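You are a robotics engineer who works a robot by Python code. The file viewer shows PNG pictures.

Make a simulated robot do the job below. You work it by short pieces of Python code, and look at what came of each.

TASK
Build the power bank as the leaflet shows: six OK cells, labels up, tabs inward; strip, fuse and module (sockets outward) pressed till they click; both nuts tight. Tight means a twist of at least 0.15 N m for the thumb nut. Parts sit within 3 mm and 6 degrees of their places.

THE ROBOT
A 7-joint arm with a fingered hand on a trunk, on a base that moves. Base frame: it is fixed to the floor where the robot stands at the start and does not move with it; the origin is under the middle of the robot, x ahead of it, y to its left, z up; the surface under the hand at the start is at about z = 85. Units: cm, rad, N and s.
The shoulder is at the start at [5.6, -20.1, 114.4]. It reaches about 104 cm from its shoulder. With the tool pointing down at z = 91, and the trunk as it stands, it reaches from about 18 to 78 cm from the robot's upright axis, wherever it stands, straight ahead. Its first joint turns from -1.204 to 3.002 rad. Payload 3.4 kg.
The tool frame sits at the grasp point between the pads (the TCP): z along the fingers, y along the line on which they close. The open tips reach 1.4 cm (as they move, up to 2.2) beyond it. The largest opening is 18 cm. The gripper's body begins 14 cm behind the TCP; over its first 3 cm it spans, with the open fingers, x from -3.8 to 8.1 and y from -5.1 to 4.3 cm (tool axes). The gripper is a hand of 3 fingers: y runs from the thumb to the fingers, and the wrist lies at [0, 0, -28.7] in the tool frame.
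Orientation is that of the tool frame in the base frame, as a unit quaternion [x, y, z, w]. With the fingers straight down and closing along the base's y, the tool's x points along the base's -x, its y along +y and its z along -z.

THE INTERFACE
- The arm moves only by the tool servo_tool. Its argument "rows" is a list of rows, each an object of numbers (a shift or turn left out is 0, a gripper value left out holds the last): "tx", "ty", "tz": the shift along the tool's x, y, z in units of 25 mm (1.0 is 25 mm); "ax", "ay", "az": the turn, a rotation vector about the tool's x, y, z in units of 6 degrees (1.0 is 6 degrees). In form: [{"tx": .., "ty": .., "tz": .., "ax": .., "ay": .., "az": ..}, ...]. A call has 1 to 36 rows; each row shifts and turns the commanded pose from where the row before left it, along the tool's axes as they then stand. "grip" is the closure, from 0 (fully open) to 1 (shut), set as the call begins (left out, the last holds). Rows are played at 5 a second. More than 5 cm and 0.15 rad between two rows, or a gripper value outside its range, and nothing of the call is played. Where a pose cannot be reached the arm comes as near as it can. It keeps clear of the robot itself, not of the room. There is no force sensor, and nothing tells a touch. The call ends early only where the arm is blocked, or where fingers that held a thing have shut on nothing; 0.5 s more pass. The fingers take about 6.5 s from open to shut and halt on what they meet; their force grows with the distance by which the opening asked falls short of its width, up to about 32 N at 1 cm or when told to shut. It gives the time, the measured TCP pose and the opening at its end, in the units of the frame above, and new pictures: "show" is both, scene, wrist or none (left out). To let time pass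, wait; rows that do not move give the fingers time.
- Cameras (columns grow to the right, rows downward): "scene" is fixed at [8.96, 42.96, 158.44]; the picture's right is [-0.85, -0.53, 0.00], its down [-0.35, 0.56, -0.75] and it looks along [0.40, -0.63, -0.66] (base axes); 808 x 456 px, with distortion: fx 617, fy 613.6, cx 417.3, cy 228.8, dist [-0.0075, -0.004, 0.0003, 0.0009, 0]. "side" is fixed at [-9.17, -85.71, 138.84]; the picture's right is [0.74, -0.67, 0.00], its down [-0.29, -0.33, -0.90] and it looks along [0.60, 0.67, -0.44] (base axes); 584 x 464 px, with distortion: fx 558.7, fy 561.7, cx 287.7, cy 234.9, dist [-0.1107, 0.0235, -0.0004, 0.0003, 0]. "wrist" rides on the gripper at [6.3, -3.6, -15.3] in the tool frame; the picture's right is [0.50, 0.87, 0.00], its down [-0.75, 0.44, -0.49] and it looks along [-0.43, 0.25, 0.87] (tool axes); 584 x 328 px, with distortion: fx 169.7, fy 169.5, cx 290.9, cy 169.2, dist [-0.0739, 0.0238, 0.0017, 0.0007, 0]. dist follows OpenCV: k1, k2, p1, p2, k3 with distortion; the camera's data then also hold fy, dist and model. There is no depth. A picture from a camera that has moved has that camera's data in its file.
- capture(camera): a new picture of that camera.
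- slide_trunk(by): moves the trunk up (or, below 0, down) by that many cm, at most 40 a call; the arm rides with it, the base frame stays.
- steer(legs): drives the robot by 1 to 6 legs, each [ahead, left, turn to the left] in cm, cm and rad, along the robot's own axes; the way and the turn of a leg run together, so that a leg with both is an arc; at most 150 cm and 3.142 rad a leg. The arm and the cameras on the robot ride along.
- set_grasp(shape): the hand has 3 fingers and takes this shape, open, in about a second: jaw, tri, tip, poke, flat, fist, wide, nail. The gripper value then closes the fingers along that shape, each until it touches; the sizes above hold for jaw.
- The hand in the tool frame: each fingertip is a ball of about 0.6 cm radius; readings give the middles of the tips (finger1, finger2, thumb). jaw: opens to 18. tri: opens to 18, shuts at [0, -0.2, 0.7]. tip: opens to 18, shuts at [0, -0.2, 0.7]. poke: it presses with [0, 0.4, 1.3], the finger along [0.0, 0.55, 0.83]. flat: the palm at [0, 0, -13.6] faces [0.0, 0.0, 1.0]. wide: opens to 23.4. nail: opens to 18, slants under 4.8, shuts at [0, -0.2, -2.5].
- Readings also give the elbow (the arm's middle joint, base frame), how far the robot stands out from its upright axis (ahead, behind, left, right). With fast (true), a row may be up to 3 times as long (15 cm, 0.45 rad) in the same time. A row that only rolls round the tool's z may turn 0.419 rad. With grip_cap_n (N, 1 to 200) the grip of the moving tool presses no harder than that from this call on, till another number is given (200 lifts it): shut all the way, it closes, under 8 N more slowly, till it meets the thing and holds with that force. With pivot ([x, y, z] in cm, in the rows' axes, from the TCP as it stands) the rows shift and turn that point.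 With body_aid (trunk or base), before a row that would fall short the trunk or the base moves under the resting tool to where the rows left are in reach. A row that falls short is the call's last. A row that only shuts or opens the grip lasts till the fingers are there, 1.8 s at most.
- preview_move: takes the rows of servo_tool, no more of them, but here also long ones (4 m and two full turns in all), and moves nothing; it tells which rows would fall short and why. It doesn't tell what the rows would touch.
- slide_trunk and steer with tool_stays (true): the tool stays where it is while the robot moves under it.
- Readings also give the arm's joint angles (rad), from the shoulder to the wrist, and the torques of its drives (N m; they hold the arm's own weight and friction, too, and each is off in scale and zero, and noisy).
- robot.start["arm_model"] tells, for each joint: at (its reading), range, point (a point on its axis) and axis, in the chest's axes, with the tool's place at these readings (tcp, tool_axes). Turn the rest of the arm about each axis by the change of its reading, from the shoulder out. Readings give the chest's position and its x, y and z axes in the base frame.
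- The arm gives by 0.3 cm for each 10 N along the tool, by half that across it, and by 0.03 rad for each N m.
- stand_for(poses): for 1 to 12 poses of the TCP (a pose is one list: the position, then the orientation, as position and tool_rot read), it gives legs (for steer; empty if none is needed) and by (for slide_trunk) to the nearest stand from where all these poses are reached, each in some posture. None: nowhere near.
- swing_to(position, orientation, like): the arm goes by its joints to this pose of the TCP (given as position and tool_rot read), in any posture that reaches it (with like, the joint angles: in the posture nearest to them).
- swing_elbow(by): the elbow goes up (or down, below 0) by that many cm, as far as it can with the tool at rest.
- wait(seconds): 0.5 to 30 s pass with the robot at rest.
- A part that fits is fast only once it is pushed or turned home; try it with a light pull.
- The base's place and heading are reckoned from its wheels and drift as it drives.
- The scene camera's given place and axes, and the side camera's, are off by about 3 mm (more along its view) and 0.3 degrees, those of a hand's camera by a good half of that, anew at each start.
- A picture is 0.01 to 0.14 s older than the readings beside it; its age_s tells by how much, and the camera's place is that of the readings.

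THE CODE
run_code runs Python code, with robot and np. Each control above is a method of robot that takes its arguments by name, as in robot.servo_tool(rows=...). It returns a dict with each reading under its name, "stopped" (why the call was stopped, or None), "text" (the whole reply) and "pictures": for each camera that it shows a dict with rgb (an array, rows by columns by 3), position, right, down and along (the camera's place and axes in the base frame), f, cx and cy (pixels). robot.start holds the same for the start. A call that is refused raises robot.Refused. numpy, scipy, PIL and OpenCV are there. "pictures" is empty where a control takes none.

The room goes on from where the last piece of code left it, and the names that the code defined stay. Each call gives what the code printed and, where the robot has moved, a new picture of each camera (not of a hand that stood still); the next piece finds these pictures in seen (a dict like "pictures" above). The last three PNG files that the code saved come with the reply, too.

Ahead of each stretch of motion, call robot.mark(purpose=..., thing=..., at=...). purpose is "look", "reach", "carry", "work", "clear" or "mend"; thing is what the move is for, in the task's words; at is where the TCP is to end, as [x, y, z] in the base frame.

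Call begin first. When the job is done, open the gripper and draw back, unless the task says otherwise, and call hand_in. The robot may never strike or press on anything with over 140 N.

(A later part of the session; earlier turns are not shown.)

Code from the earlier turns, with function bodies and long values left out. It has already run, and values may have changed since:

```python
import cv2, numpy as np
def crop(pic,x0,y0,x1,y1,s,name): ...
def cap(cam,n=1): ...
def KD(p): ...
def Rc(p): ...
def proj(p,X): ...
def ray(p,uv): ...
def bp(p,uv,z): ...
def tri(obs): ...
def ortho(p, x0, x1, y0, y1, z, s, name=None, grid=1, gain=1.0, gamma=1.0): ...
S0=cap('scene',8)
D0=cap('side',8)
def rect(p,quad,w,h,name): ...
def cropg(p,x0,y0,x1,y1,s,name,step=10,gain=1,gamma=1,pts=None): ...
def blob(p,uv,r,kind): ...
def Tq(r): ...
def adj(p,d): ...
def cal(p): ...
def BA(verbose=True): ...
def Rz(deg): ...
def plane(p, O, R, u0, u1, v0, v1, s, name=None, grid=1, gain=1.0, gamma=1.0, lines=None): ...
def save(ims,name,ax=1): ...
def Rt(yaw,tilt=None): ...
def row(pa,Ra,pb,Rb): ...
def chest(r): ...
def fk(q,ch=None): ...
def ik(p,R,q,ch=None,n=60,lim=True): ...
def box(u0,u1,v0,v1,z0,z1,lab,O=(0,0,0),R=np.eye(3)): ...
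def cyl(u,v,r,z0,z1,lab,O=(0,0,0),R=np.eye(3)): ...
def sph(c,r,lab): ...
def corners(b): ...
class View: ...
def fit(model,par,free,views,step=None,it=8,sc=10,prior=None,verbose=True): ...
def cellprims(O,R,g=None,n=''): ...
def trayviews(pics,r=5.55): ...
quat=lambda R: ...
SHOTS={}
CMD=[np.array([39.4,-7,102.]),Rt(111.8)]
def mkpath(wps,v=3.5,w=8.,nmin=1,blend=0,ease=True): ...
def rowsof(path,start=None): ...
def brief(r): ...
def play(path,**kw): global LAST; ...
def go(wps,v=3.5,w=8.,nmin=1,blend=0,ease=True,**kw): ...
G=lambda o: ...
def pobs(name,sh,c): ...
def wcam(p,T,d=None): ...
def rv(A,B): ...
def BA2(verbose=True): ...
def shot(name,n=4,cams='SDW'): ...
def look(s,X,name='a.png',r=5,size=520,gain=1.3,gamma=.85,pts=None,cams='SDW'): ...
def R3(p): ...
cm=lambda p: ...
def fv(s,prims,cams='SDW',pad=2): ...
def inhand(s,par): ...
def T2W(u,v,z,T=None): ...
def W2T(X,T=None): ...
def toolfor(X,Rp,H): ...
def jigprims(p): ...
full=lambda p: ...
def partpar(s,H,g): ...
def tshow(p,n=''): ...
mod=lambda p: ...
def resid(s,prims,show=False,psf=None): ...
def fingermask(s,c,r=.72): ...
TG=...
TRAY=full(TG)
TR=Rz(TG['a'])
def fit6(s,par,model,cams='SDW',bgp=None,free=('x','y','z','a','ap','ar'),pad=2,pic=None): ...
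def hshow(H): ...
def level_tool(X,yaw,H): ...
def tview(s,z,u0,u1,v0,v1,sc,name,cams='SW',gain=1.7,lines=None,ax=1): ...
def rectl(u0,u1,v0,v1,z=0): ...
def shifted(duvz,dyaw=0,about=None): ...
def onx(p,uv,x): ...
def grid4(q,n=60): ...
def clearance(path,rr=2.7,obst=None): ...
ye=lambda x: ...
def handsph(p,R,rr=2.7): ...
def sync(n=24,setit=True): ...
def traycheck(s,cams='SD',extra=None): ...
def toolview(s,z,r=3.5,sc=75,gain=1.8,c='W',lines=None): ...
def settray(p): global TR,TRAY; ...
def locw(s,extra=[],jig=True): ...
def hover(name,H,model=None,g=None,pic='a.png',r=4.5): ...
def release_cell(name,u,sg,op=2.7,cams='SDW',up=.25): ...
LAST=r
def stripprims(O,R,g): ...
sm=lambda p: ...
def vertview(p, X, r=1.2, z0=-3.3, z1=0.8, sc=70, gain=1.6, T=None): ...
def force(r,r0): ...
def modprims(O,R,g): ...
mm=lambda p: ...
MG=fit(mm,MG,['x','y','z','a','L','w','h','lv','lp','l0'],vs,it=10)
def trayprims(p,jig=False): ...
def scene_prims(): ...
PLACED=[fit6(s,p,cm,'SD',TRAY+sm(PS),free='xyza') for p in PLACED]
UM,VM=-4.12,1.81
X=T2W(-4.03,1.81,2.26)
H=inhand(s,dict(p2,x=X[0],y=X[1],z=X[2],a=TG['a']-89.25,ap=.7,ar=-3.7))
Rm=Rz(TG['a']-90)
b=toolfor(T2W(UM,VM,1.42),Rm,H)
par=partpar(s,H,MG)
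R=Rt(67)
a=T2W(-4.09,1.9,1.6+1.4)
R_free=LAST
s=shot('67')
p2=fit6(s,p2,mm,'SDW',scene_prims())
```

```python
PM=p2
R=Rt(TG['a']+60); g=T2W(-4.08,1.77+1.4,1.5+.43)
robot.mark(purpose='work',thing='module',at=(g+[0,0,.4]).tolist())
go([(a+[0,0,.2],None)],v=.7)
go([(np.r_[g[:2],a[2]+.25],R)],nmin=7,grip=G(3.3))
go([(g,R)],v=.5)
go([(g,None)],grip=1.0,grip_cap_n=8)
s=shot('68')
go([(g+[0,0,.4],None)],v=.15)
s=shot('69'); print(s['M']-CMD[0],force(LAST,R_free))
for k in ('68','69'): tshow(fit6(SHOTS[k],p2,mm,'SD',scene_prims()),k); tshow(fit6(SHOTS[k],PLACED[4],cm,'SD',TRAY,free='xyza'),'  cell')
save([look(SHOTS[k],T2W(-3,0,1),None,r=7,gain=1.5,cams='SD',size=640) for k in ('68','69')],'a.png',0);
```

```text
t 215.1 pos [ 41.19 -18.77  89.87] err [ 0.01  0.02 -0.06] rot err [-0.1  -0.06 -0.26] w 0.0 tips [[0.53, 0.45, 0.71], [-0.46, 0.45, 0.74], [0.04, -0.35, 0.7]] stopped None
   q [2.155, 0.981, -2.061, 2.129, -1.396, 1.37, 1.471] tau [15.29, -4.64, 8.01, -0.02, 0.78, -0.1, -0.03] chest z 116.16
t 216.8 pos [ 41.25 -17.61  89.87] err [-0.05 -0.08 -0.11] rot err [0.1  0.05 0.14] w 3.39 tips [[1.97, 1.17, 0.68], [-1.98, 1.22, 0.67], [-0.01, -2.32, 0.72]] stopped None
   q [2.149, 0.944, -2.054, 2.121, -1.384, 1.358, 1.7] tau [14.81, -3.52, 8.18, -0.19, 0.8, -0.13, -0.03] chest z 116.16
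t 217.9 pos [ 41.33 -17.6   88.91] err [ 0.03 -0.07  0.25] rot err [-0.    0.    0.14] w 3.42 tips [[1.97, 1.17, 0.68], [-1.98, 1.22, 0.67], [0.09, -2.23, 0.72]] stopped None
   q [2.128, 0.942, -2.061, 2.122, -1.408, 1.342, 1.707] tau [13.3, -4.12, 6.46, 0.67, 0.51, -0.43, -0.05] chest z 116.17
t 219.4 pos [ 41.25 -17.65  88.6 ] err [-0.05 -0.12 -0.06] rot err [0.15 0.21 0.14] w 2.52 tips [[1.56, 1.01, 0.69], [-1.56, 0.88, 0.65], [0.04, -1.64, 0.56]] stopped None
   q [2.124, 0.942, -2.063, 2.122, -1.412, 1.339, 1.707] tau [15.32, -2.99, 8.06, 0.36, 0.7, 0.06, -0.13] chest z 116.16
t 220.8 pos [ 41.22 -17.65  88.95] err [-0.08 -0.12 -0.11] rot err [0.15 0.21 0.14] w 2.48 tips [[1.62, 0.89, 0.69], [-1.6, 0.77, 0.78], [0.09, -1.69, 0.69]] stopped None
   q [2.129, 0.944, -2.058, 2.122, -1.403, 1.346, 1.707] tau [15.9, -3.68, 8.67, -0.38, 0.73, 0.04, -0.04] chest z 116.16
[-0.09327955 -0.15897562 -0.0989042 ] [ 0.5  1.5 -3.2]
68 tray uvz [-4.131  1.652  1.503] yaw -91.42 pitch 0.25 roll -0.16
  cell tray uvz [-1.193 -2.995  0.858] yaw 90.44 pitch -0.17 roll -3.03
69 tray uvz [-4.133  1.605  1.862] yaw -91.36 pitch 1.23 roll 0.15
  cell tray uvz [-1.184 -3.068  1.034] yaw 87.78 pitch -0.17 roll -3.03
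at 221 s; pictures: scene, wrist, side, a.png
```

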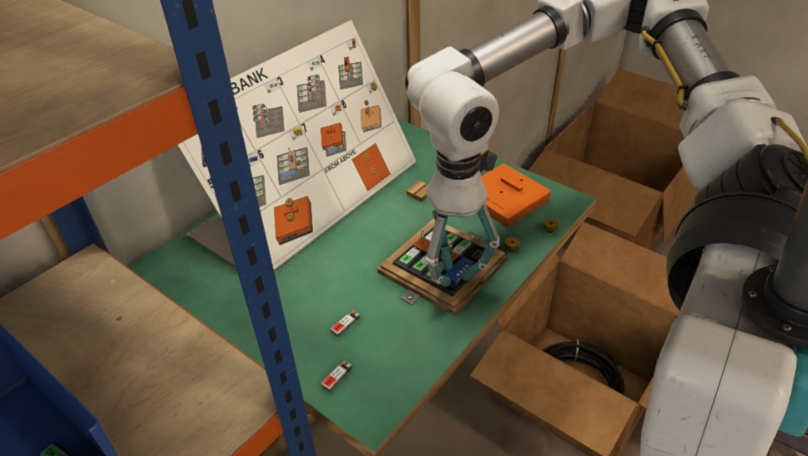

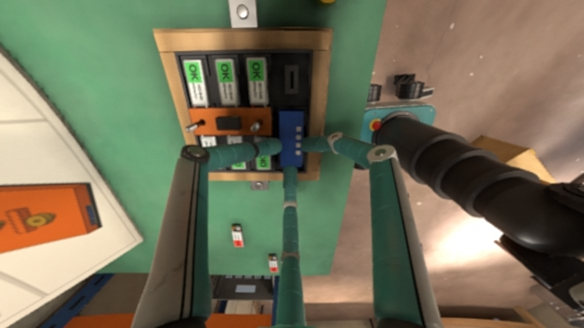

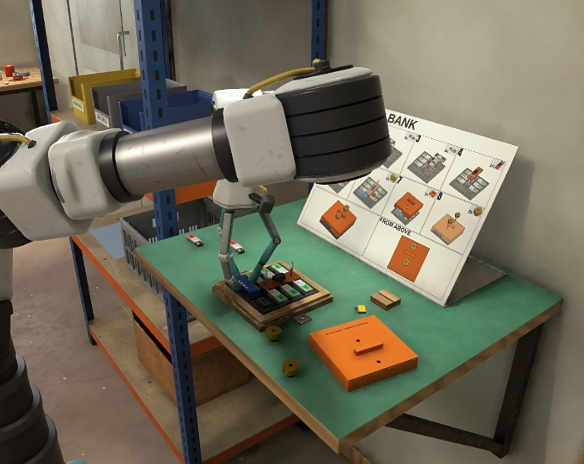

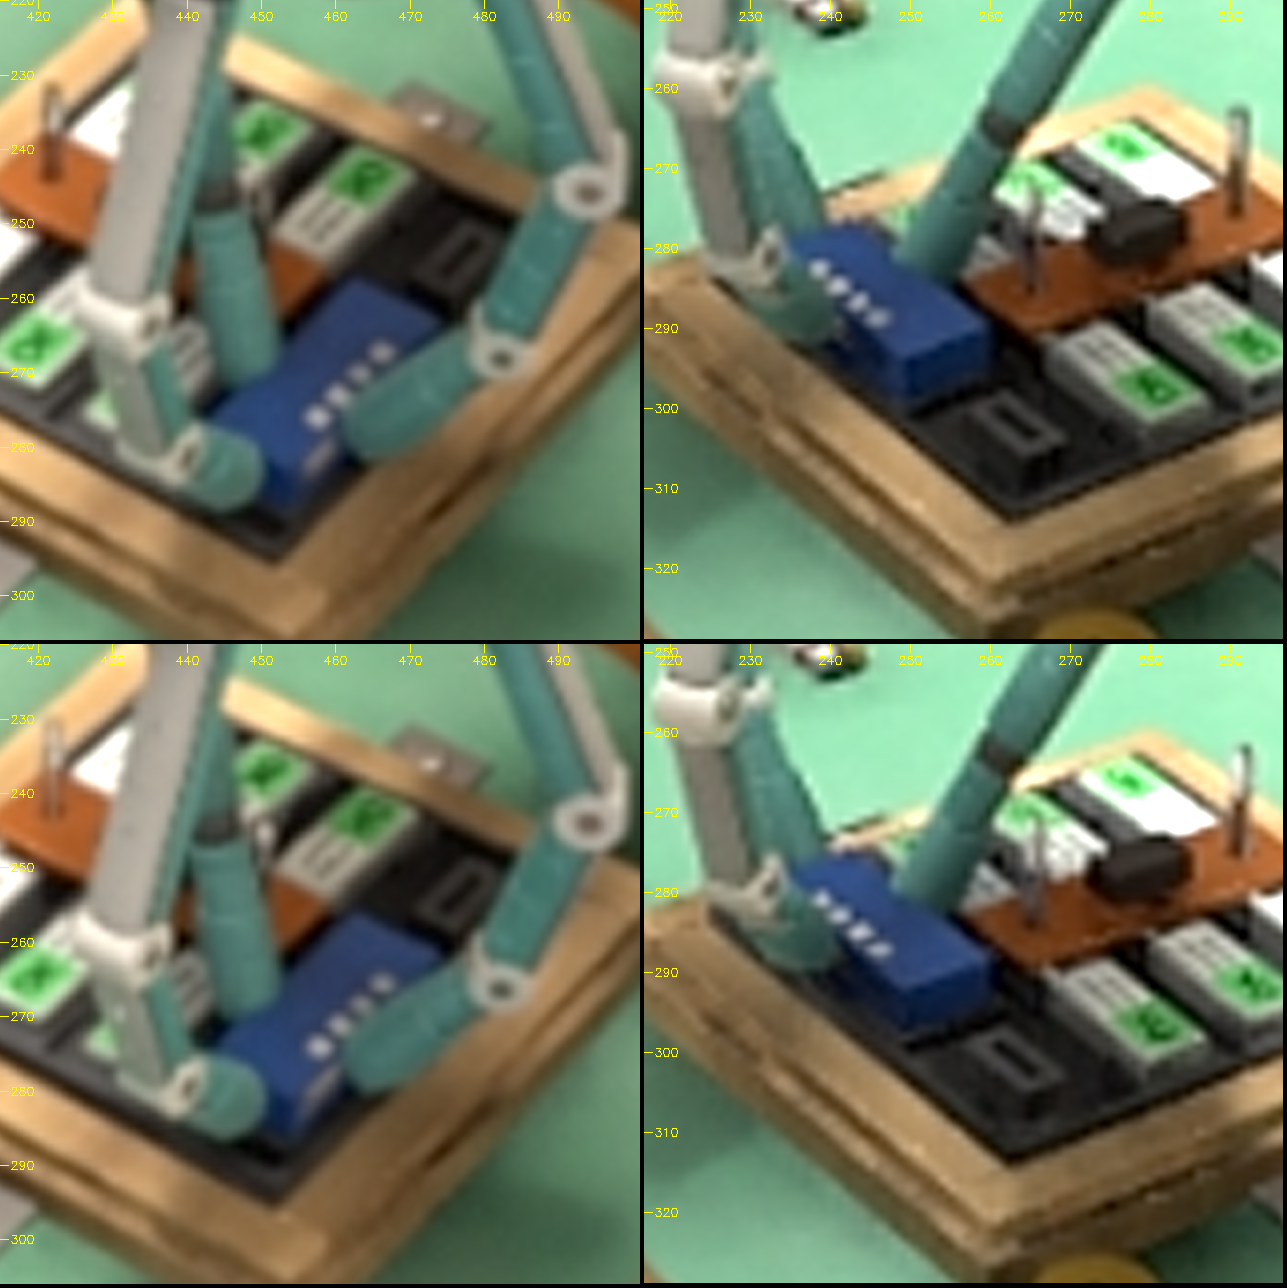

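```python
go([(g+TR@[0,.12,-.08],None)],v=.2)
robot.mark(purpose='clear',thing='module',at=(CMD[0]+[0,0,1.9]).tolist())
play([(CMD[0]+[0,0,.1],CMD[1].copy())]*3+[(CMD[0]+[0,0,.25],CMD[1].copy()),(CMD[0]+[0,0,.5],CMD[1].copy())],grip=G(3.4))
s=shot('70'); tshow(fit6(s,p2,mm,'SD',scene_prims()))
def look(s,X,name='a.png',r=5,size=520,gain=1.3,gamma=.85,pts=None,cams='SDW'):
    ims=[]
    for c in cams:
        p=cal(s[c]); u,v=proj(p,np.array(X,float)); h=r*p['f']/((np.array(X)-p['position'])@p['along'])
        ims.append(cropg(s[c],u-h,v-h,u+h,v+h,size/(2*h),None,10 if h<45 else 20,gain,gamma,None if pts is None else proj(p,pts)))
    return save(ims,name)
X=[53.5,-34.6,85.4]
save([save([look(SHOTS[k],X,None,r=2.3,cams=c,size=390,gain=1.1) for k,c in kk],None) for kk in ([('0','S'),('0','D'),('43','W'),('47','W')],[('46','W'),('9','W'),('62','W'),('6','W')])],'a.png',0)
X=[58.8,-35.6,86]
save([save([look(SHOTS[k],X,None,r=4,cams=c,size=390,gain=1.1) for k,c in kk],None) for kk in ([('0','S'),('0','D'),('8','W'),('51','W')],[('60','W'),('63','W'),('30','W'),('6','W')])],'b.png',0);
```

```text
t 222.1 pos [ 41.26 -17.58  88.6 ] err [-0.05 -0.17  0.02] rot err [0.05 0.15 0.14] w 2.48 tips [[1.62, 0.89, 0.69], [-1.46, 0.77, 0.73], [0.09, -1.69, 0.69]] stopped None
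   q [2.121, 0.939, -2.059, 2.121, -1.412, 1.339, 1.71] tau [15.24, -3.65, 8.79, -0.14, 0.75, -0.31, -0.08] chest z 116.16
t 224.5 pos [ 41.29 -17.58  89.08] err [-0.02 -0.17  0.  ] rot err [0.1  0.05 0.14] w 3.29 tips [[1.98, 1.15, 0.68], [-1.9, 1.13, 0.7], [-0.03, -2.31, 0.69]] stopped None
   q [2.126, 0.939, -2.054, 2.121, -1.405, 1.346, 1.71] tau [15.81, -3.89, 8.19, 0.09, 0.73, -0.13, -0.13] chest z 116.16
 tray uvz [-4.076  1.688  1.475] yaw -90.75 pitch -0.32 roll -1.44
at 225 s; pictures: scene, wrist, side, a.png, b.png
```

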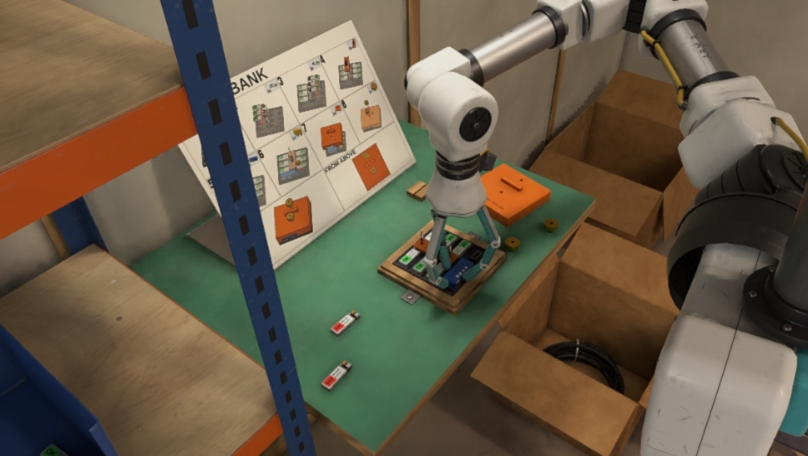

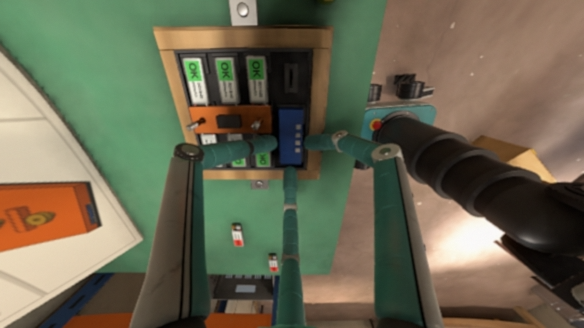

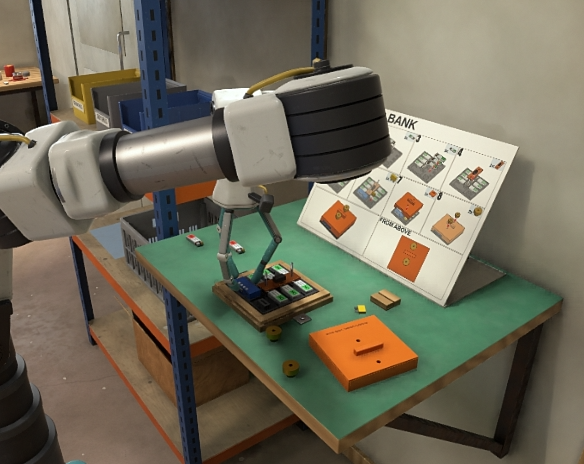

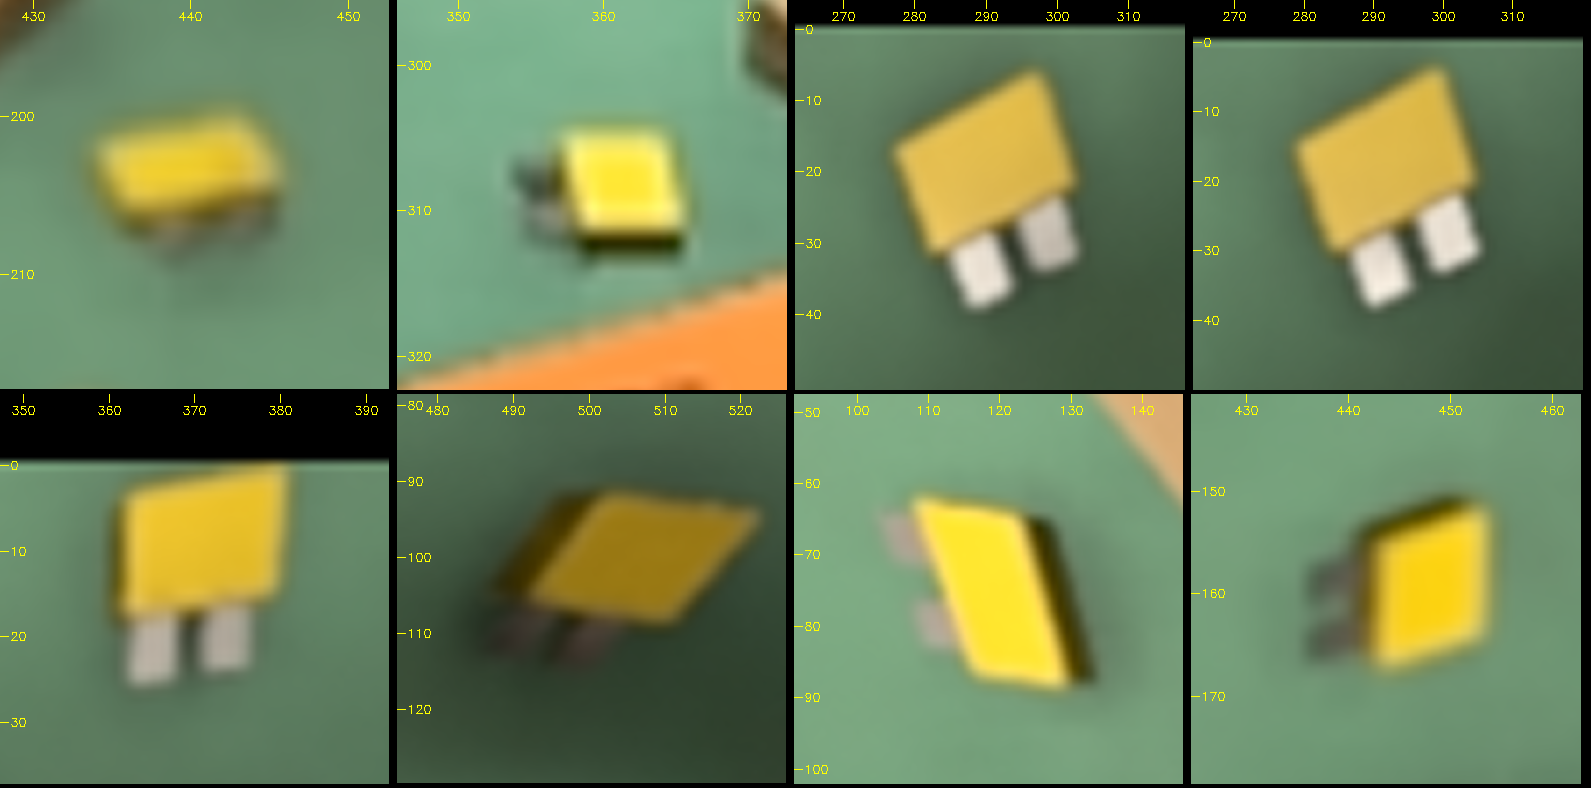

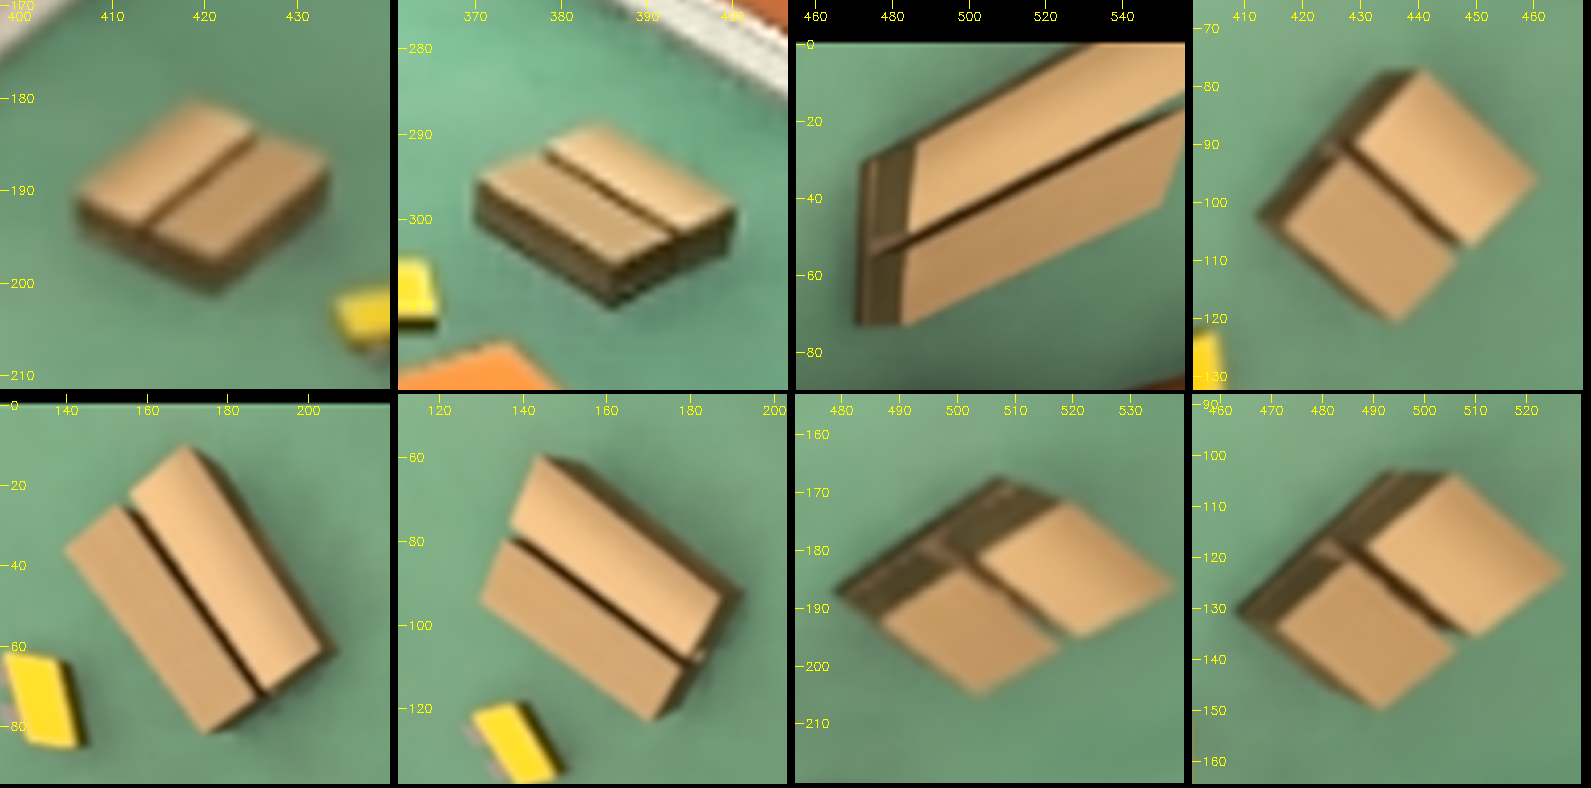

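```python
import inspect
print([m for m in dir(View) if not m.startswith('__')])
s=shot('71')
from PIL import Image
Image.fromarray(s['S']['rgb'].astype(np.uint8)).resize((1616,912),Image.LANCZOS).save('a.png')
Image.fromarray(s['D']['rgb'].astype(np.uint8)).resize((1168,928),Image.LANCZOS).save('b.png')
```

```text
['labels', 'resid']
at 225 s; pictures: a.png, b.png
```

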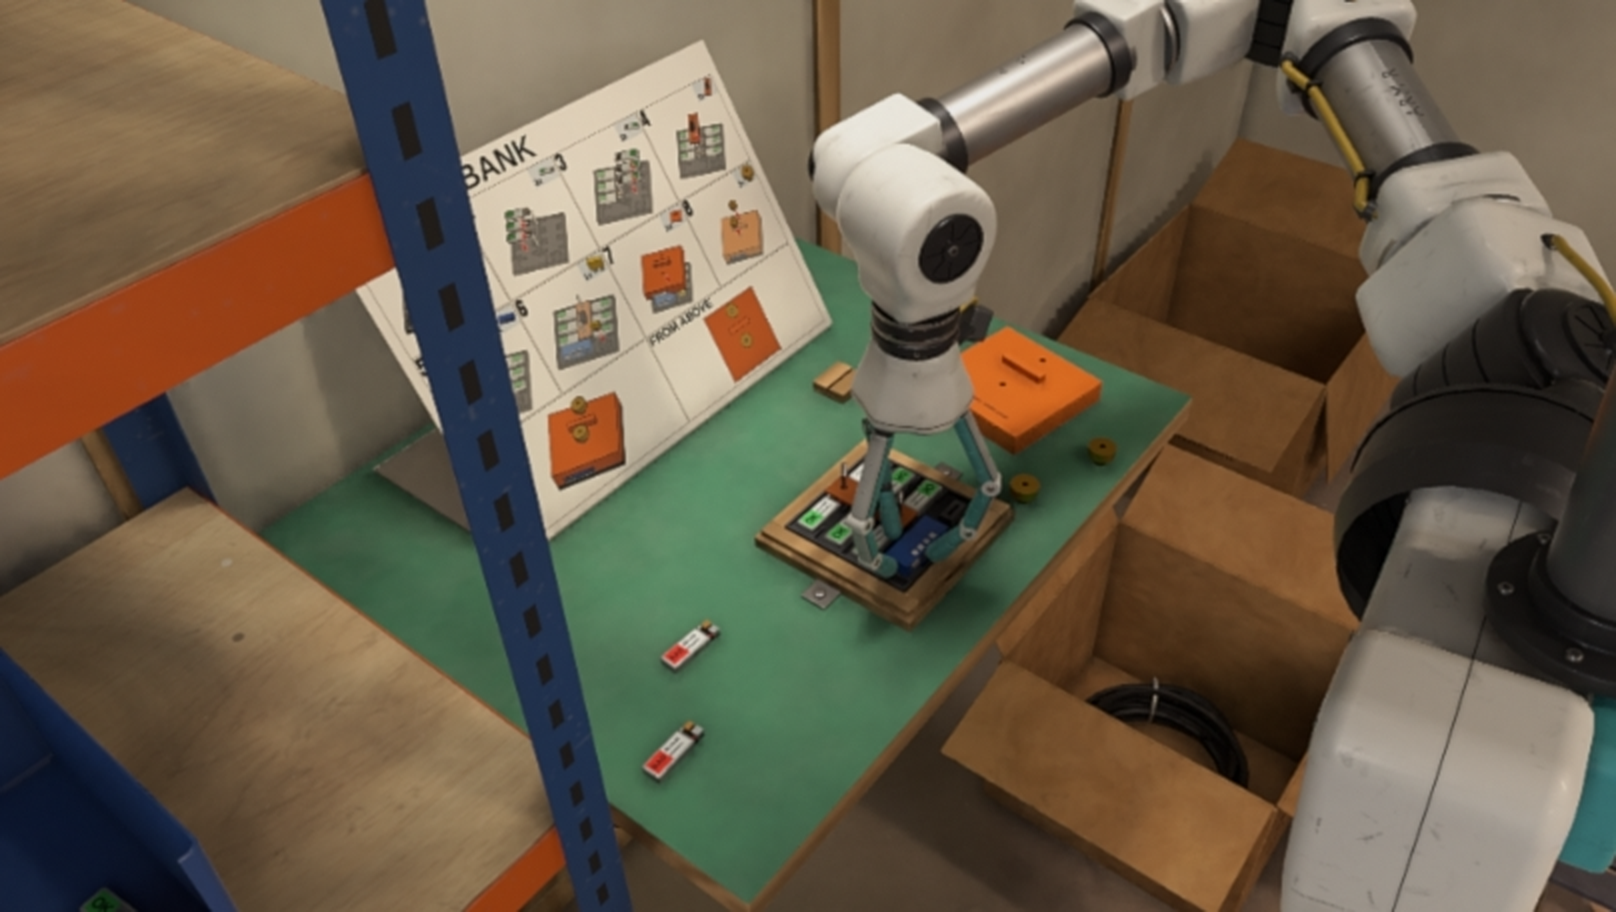

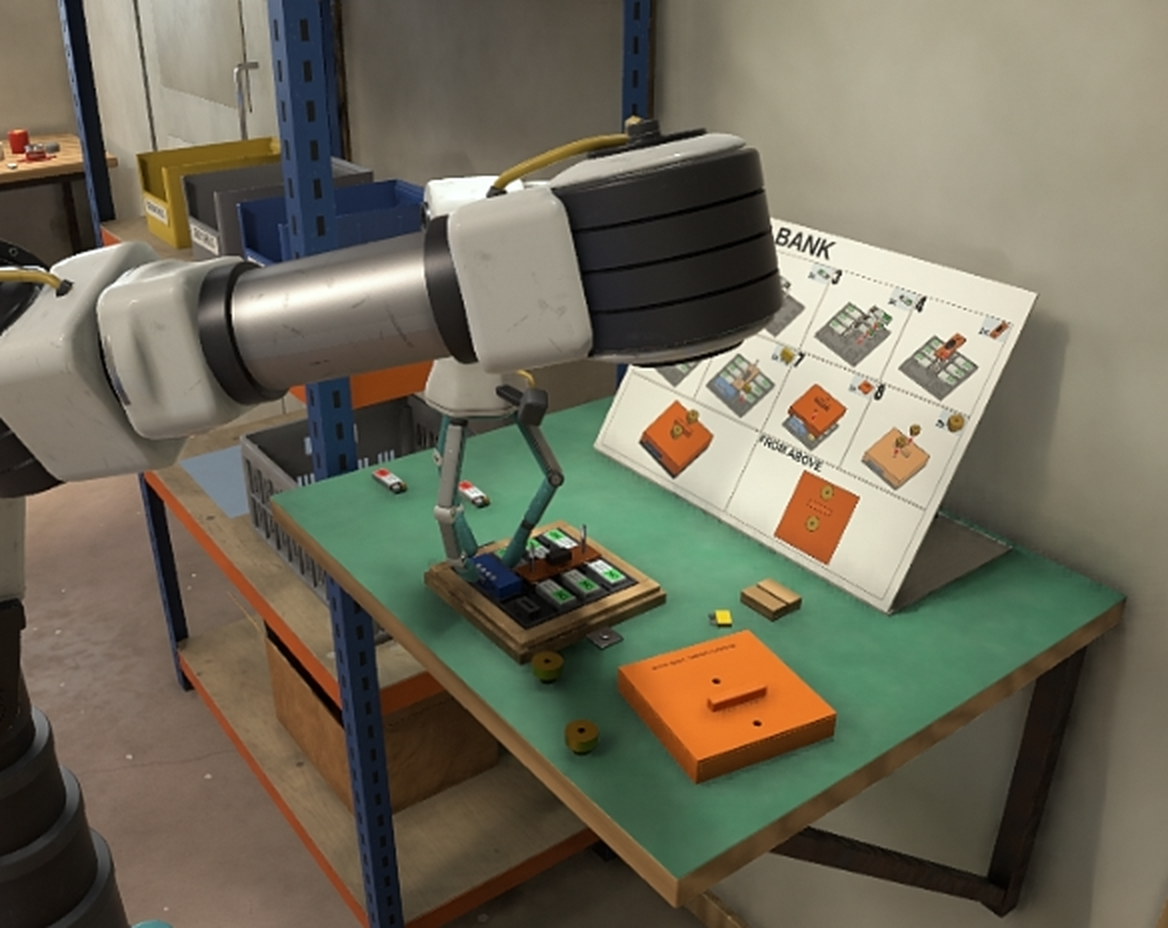

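```python
XF=np.array([53.6,-34.7,85.4])
L=[]
for k,s in SHOTS.items():
    if 'W' not in s: continue
    p=cal(s['W']); d=XF-p['position']; uv=proj(p,XF)
    if 5<uv[0]<579 and 5<uv[1]<323 and d@p['along']>0:
        e=np.linalg.norm(proj(p,XF+[1,0,0])-uv)*np.linalg.norm(proj(p,XF+[0,1,0])-uv)
        J=np.c_[proj(p,XF+[1,0,0])-uv,proj(p,XF+[0,1,0])-uv]
        L.append((abs(np.linalg.det(J))**.5,k,np.linalg.norm(d).round(1),uv.round(0)))
L.sort(key=lambda t:-t[0]); 
for l in L[:20]: print(l)
ims=[look(SHOTS[l[1]],XF,None,r=2.5,size=380,gain=1.3,cams='W') for l in L[:12]]
save([save(ims[i:i+4],None) for i in (0,4,8)],'a.png',0)
print(type(S0), S0.keys())
look({'S':S0,'D':D0},XF+[2.5,-.5,0],'b.png',r=6,size=700,cams='SD',gain=1.1)
```

```text
(np.float64(13.034871530734765), '44', np.float64(18.7), array([292.,  19.]))
(np.float64(12.86744683682443), '47', np.float64(18.9), array([292.,  20.]))
(np.float64(12.865523372314076), '45', np.float64(18.9), array([293.,  20.]))
(np.float64(12.850953030187535), '48', np.float64(18.9), array([292.,  20.]))
(np.float64(12.544472881269487), '43', np.float64(19.3), array([290.,  21.]))
(np.float64(12.331871147865849), '61', np.float64(22.6), array([120.,  75.]))
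(np.float64(12.326846824104111), '62', np.float64(22.6), array([120.,  75.]))
(np.float64(11.294483780679041), '9', np.float64(25.7), array([502., 103.]))
(np.float64(11.22260094524192), '60', np.float64(23.7), array([134.,  73.]))
(np.float64(10.560420920575519), '46', np.float64(25.4), array([370.,  13.]))
(np.float64(10.225981375043773), '8', np.float64(26.5), array([485., 102.]))
(np.float64(9.400444321851399), '63', np.float64(23.7), array([138., 129.]))
(np.float64(8.062836001141331), '57', np.float64(25.0), array([415., 137.]))
(np.float64(8.061817781850472), '56', np.float64(24.9), array([413., 137.]))
(np.float64(7.9866122481075), '59', np.float64(25.1), array([412., 135.]))
(np.float64(7.896769562431997), '58', np.float64(25.3), array([411., 135.]))
(np.float64(7.434887452626061), '7', np.float64(28.1), array([445., 159.]))
(np.float64(7.406982714417299), '6', np.float64(28.2), array([445., 159.]))
(np.float64(7.309117308794049), '5', np.float64(28.4), array([442., 157.]))
(np.float64(7.224609505134356), '41', np.float64(30.6), array([473., 205.]))
<class 'dict'> dict_keys(['position', 'right', 'down', 'along', 'f', 'cx', 'cy', 'fy', 'dist', 'model', 'age_s', 'rgb', 'f32', 'all', 'kind', 'raw'])
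at 225 s; pictures: a.png, b.png
```

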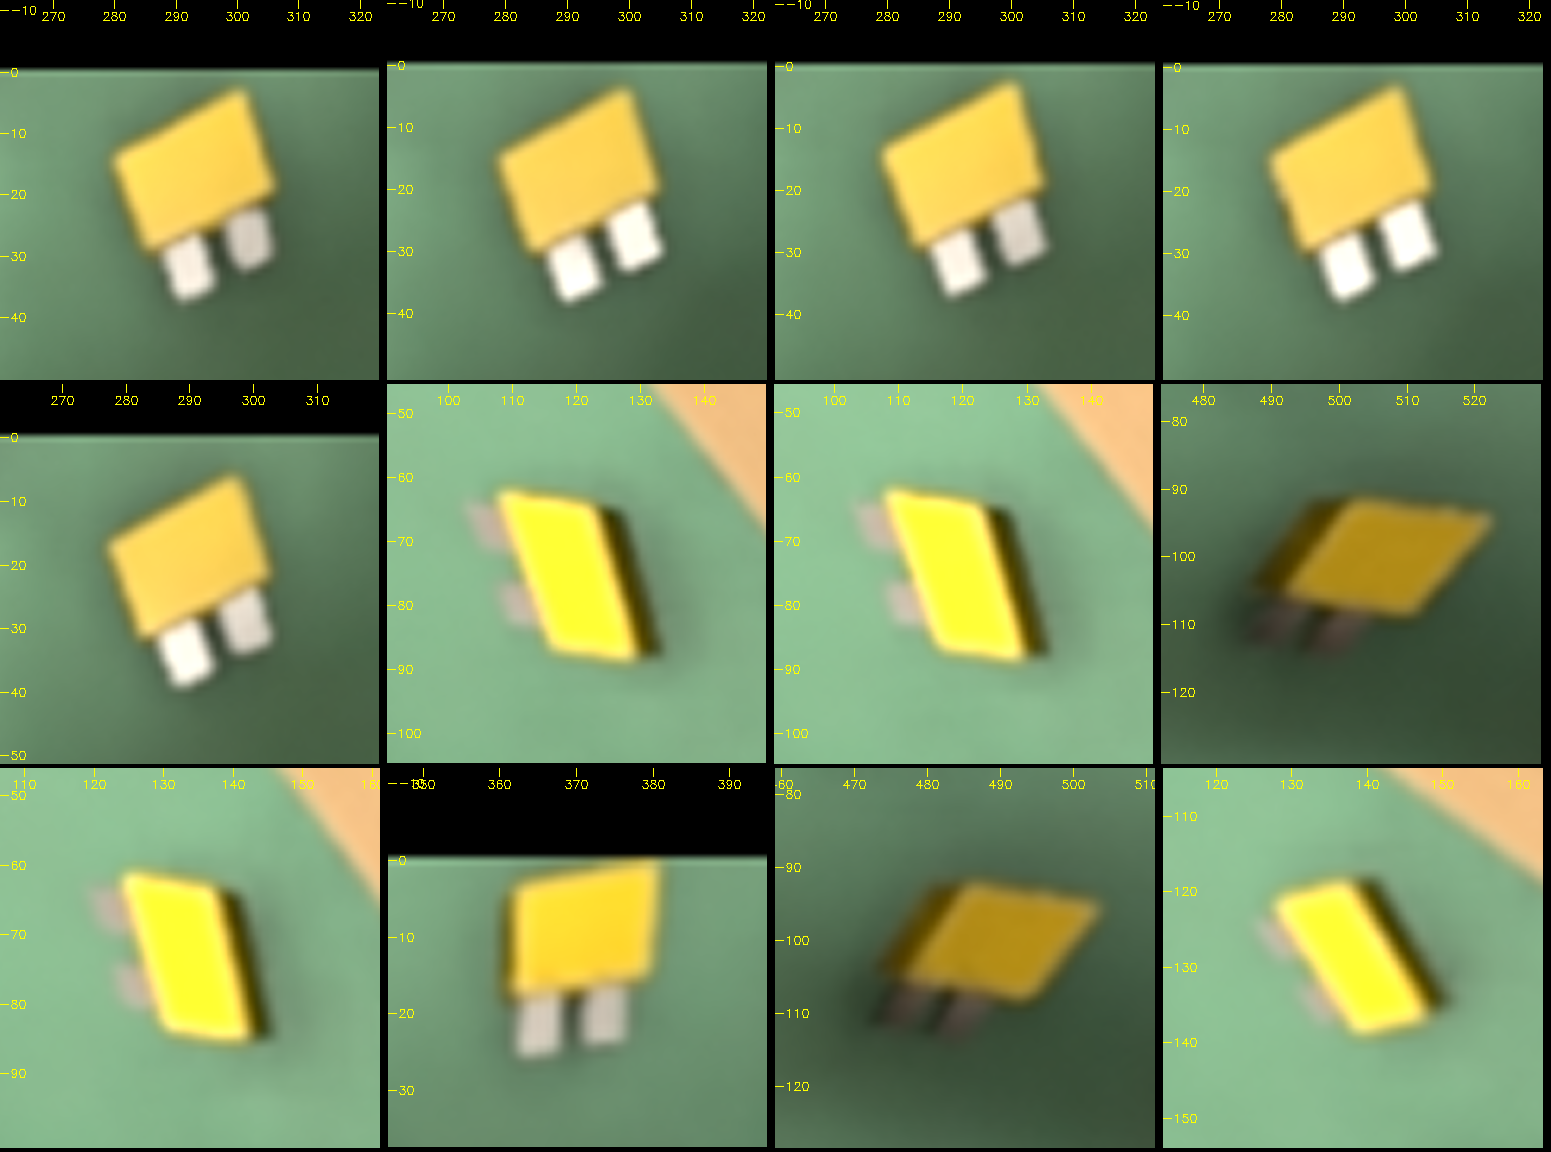

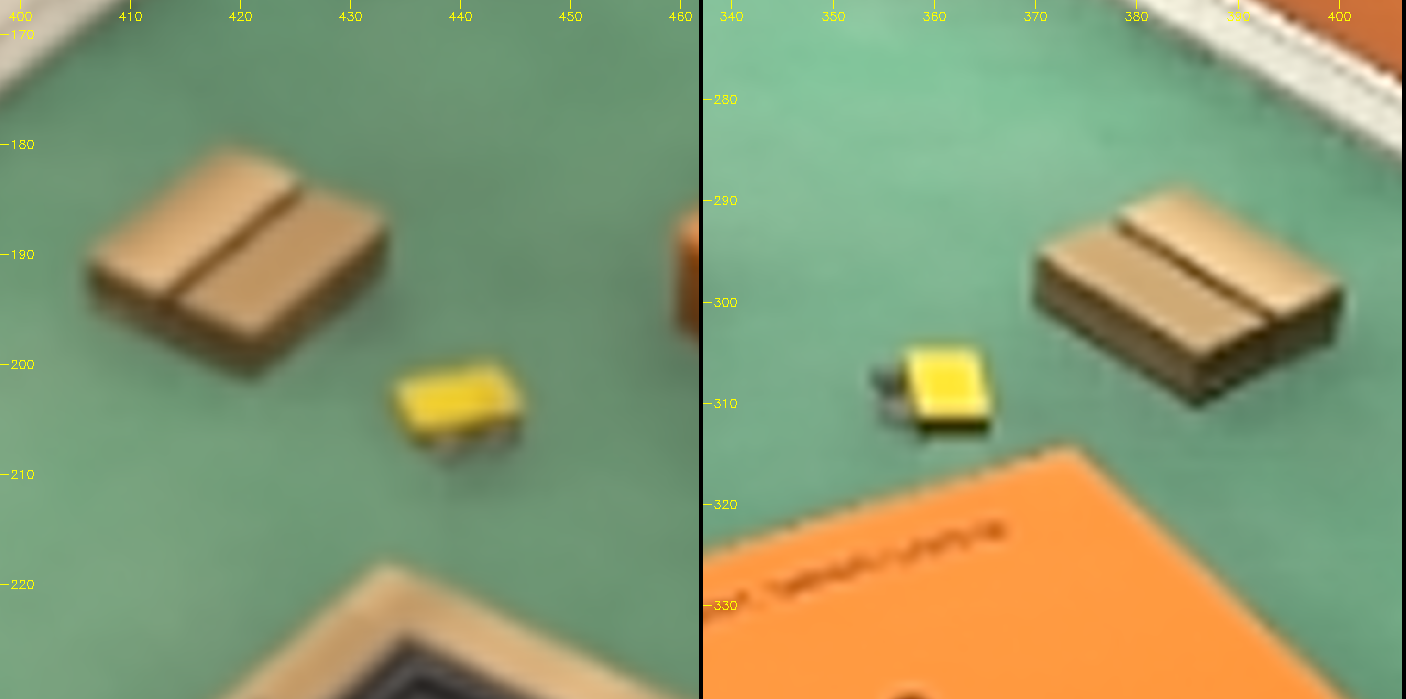

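```python
print(TG)
def fuseprims(O,R,g):
    P=[box(-g['hx'],g['hx'],-g['hy'],g['hy'],-g['hz'],g['hz'],'fbody',O,R)]
    for i,sg in enumerate((-1,1)):
        P.append(box(g['hx'],g['hx']+g['bl'],sg*g['bc']-g['bw'],sg*g['bc']+g['bw'],-.04,.04,'blade%d'%i,O,R))
    return P
fm=lambda p: fuseprims([p['x'],p['y'],p['z']],R3(p),p)
PF=dict(x=53.77,y=-34.83,z=85.36,a=140,ap=0,ar=0,hx=.62,hy=.95,hz=.25,bl=.67,bc=.47,bw=.26)
vs=[View(SHOTS[k]['W'],fm(PF),pad=3) for k in ['44','43','61','9','46','63','57','6']]+[View(S0,fm(PF),pad=3),View(D0,fm(PF),pad=2)]
PF=fit(fm,PF,'xyza',vs,it=10)
PF=fit(fm,PF,['x','y','z','a','hx','hy','hz','bl','bc','bw'],vs,it=12)
save([v.resid(fm(PF),6) for v in vs[::2]],'a.png',0)
for v in vs: fit(fm,PF,'xya',[v])
```

```text
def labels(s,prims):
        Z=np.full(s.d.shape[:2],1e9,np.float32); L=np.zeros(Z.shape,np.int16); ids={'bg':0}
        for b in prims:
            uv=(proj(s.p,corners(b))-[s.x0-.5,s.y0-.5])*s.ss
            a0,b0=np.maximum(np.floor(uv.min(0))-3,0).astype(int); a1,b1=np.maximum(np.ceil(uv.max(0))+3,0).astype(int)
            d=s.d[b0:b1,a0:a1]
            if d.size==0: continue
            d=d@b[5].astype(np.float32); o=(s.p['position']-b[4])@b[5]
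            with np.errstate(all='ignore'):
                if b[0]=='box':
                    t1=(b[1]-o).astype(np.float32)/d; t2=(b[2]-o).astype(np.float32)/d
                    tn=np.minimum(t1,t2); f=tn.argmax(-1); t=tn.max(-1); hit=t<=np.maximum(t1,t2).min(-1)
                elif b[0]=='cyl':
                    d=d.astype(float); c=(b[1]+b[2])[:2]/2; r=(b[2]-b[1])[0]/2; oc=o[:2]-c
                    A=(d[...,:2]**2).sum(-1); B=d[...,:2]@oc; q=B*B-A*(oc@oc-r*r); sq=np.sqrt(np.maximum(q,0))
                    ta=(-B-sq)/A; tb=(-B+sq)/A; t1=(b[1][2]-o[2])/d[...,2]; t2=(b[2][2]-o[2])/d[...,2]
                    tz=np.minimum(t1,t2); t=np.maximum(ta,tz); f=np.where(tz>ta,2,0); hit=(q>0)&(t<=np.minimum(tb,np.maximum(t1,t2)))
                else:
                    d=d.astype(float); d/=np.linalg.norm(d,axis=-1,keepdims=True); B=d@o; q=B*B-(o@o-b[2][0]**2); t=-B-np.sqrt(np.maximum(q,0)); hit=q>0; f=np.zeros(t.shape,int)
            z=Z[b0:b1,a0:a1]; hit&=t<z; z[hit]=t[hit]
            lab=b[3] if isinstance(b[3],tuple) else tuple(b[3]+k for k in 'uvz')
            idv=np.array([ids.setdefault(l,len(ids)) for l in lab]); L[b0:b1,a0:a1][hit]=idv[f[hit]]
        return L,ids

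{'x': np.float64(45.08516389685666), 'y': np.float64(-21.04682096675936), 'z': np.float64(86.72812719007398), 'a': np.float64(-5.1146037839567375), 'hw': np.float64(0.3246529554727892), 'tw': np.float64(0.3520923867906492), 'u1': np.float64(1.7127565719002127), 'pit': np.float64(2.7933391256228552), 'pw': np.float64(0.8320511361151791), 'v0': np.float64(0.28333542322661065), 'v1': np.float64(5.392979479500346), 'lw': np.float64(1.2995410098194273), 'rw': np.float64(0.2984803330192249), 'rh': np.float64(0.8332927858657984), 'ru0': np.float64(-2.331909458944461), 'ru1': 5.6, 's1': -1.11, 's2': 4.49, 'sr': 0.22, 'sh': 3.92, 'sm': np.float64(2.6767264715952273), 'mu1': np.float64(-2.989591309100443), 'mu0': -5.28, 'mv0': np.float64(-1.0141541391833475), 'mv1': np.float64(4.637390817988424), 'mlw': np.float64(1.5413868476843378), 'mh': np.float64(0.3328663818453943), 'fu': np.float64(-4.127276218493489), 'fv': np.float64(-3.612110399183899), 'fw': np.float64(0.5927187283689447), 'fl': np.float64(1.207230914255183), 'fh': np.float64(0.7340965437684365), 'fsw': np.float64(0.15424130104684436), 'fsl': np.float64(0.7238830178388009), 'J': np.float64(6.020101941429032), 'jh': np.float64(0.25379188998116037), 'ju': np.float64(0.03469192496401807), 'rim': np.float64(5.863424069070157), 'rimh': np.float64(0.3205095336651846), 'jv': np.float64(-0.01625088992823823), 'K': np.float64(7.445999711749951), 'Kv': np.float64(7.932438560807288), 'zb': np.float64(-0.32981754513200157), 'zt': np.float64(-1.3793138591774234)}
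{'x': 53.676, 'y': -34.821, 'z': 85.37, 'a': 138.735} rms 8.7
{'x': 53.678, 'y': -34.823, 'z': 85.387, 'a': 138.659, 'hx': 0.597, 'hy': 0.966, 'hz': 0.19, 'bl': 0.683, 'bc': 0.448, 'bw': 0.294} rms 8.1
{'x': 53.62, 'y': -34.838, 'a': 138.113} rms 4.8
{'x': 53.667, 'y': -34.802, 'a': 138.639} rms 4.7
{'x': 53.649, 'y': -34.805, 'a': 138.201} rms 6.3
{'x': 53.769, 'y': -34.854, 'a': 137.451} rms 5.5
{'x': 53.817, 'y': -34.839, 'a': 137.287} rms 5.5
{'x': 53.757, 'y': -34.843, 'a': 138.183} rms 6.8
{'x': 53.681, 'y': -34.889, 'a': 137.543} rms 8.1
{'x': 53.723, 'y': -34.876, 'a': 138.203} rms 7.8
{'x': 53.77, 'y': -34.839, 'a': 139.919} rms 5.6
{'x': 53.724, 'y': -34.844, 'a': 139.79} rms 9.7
at 225 s; pictures: a.png
```

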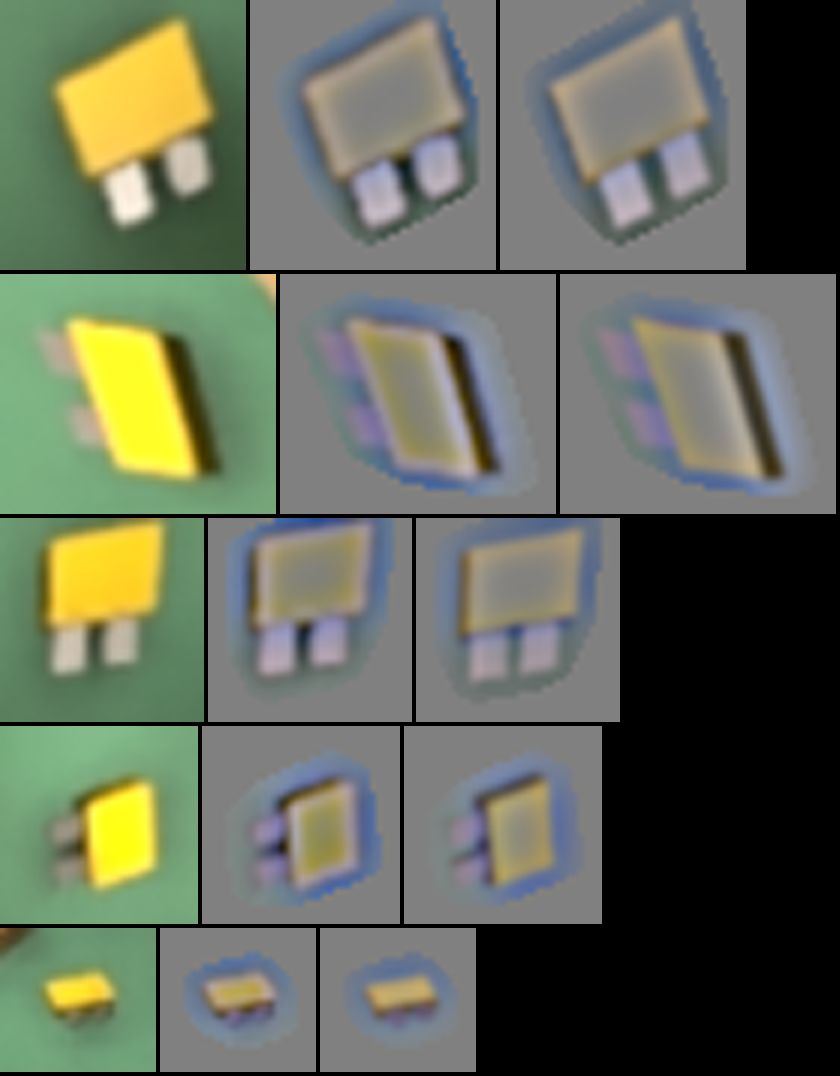

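```python
for v,k in zip(vs,['44','43','61','9','46','63','57','6','S','D']):
    print(k,end=' '); fit(fm,PF,['x','y','a','hx','hy','hz','bl','bc','bw'],[v])
def blockprims(p):
    O=[p['x'],p['y'],p['z']];R=Rz(p['a'])
    return [box(-p['hu'],-p['g'],-p['hv'],p['hv'],-p['h'],0,'bA',O,R),box(p['g'],p['hu'],-p['hv'],p['hv'],-p['h'],0,'bB',O,R)]
PB=dict(x=58.8,y=-35.6,z=86.2,a=-5,hu=1.8,hv=2,g=.12,h=1.05)
XB=np.array([58.8,-35.6,86.2]);L=[]
for k,s in SHOTS.items():
    if 'W' not in s: continue
    p=cal(s['W']); d=XB-p['position']; uv=proj(p,XB)
    if 15<uv[0]<569 and 10<uv[1]<313 and d@p['along']>0:
        J=np.c_[proj(p,XB+[1,0,0])-uv,proj(p,XB+[0,1,0])-uv]
        L.append((abs(np.linalg.det(J))**.5,k,np.linalg.norm(d).round(1),uv.round(0)))
L.sort(key=lambda t:-t[0]); print([l[1] for l in L[:12]])
ims=[look(SHOTS[l[1]],XB,None,r=4.5,size=380,gain=1.1,cams='W') for l in L[:12]]
save([save(ims[i:i+4],None) for i in (0,4,8)],'a.png',0)
vb=[View(S0,blockprims(PB),pad=3),View(D0,blockprims(PB),pad=3)]+[View(SHOTS[k]['W'],blockprims(PB),pad=3) for k in ['60','63','6','9']]
PB=fit(blockprims,PB,['x','y','z','a','hu','hv','h'],vb,it=12)
PB=fit(blockprims,PB,['x','y','z','a','hu','hv','h','g'],vb,it=12)
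save([v.resid(blockprims(PB),5) for v in vb],'b.png',0)
```

```text
44 {'x': 53.608, 'y': -34.836, 'a': 138.099, 'hx': 0.606, 'hy': 0.958, 'hz': 0.205, 'bl': 0.652, 'bc': 0.448, 'bw': 0.288} rms 4.6
43 {'x': 53.671, 'y': -34.803, 'a': 138.552, 'hx': 0.606, 'hy': 0.971, 'hz': 0.165, 'bl': 0.684, 'bc': 0.451, 'bw': 0.304} rms 4.6
61 {'x': 53.625, 'y': -34.781, 'a': 138.261, 'hx': 0.627, 'hy': 0.941, 'hz': 0.17, 'bl': 0.599, 'bc': 0.465, 'bw': 0.281} rms 5.7
9 {'x': 53.763, 'y': -34.85, 'a': 138.064, 'hx': 0.609, 'hy': 0.989, 'hz': 0.203, 'bl': 0.61, 'bc': 0.453, 'bw': 0.375} rms 5.1
46 {'x': 53.808, 'y': -34.851, 'a': 137.723, 'hx': 0.598, 'hy': 0.968, 'hz': 0.168, 'bl': 0.67, 'bc': 0.464, 'bw': 0.269} rms 5.6
63 {'x': 53.716, 'y': -34.809, 'a': 137.995, 'hx': 0.644, 'hy': 0.939, 'hz': 0.148, 'bl': 0.578, 'bc': 0.458, 'bw': 0.291} rms 6.2
57 {'x': 53.698, 'y': -34.904, 'a': 137.356, 'hx': 0.645, 'hy': 0.958, 'hz': 0.185, 'bl': 0.568, 'bc': 0.445, 'bw': 0.334} rms 7.6
6 {'x': 53.728, 'y': -34.908, 'a': 139.415, 'hx': 0.621, 'hy': 0.976, 'hz': 0.151, 'bl': 0.708, 'bc': 0.464, 'bw': 0.254} rms 7.6
S {'x': 53.788, 'y': -34.87, 'a': 137.522, 'hx': 0.721, 'hy': 0.981, 'hz': 0.139, 'bl': 0.643, 'bc': 0.443, 'bw': 0.332} rms 5.0
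D {'x': 53.797, 'y': -34.783, 'a': 137.517, 'hx': 0.631, 'hy': 1.044, 'hz': 0.119, 'bl': 0.591, 'bc': 0.365, 'bw': 0.28} rms 8.3
['9', '8', '61', '62', '60', '63', '57', '56', '41', '59', '58', '40']
{'x': 58.803, 'y': -35.794, 'z': 86.264, 'a': -5.216, 'hu': 1.797, 'hv': 1.883, 'h': 1.077} rms 8.2
{'x': 58.804, 'y': -35.796, 'z': 86.263, 'a': -5.225, 'hu': 1.797, 'hv': 1.885, 'h': 1.077, 'g': 0.11} rms 8.2
at 225 s; pictures: a.png, b.png
```

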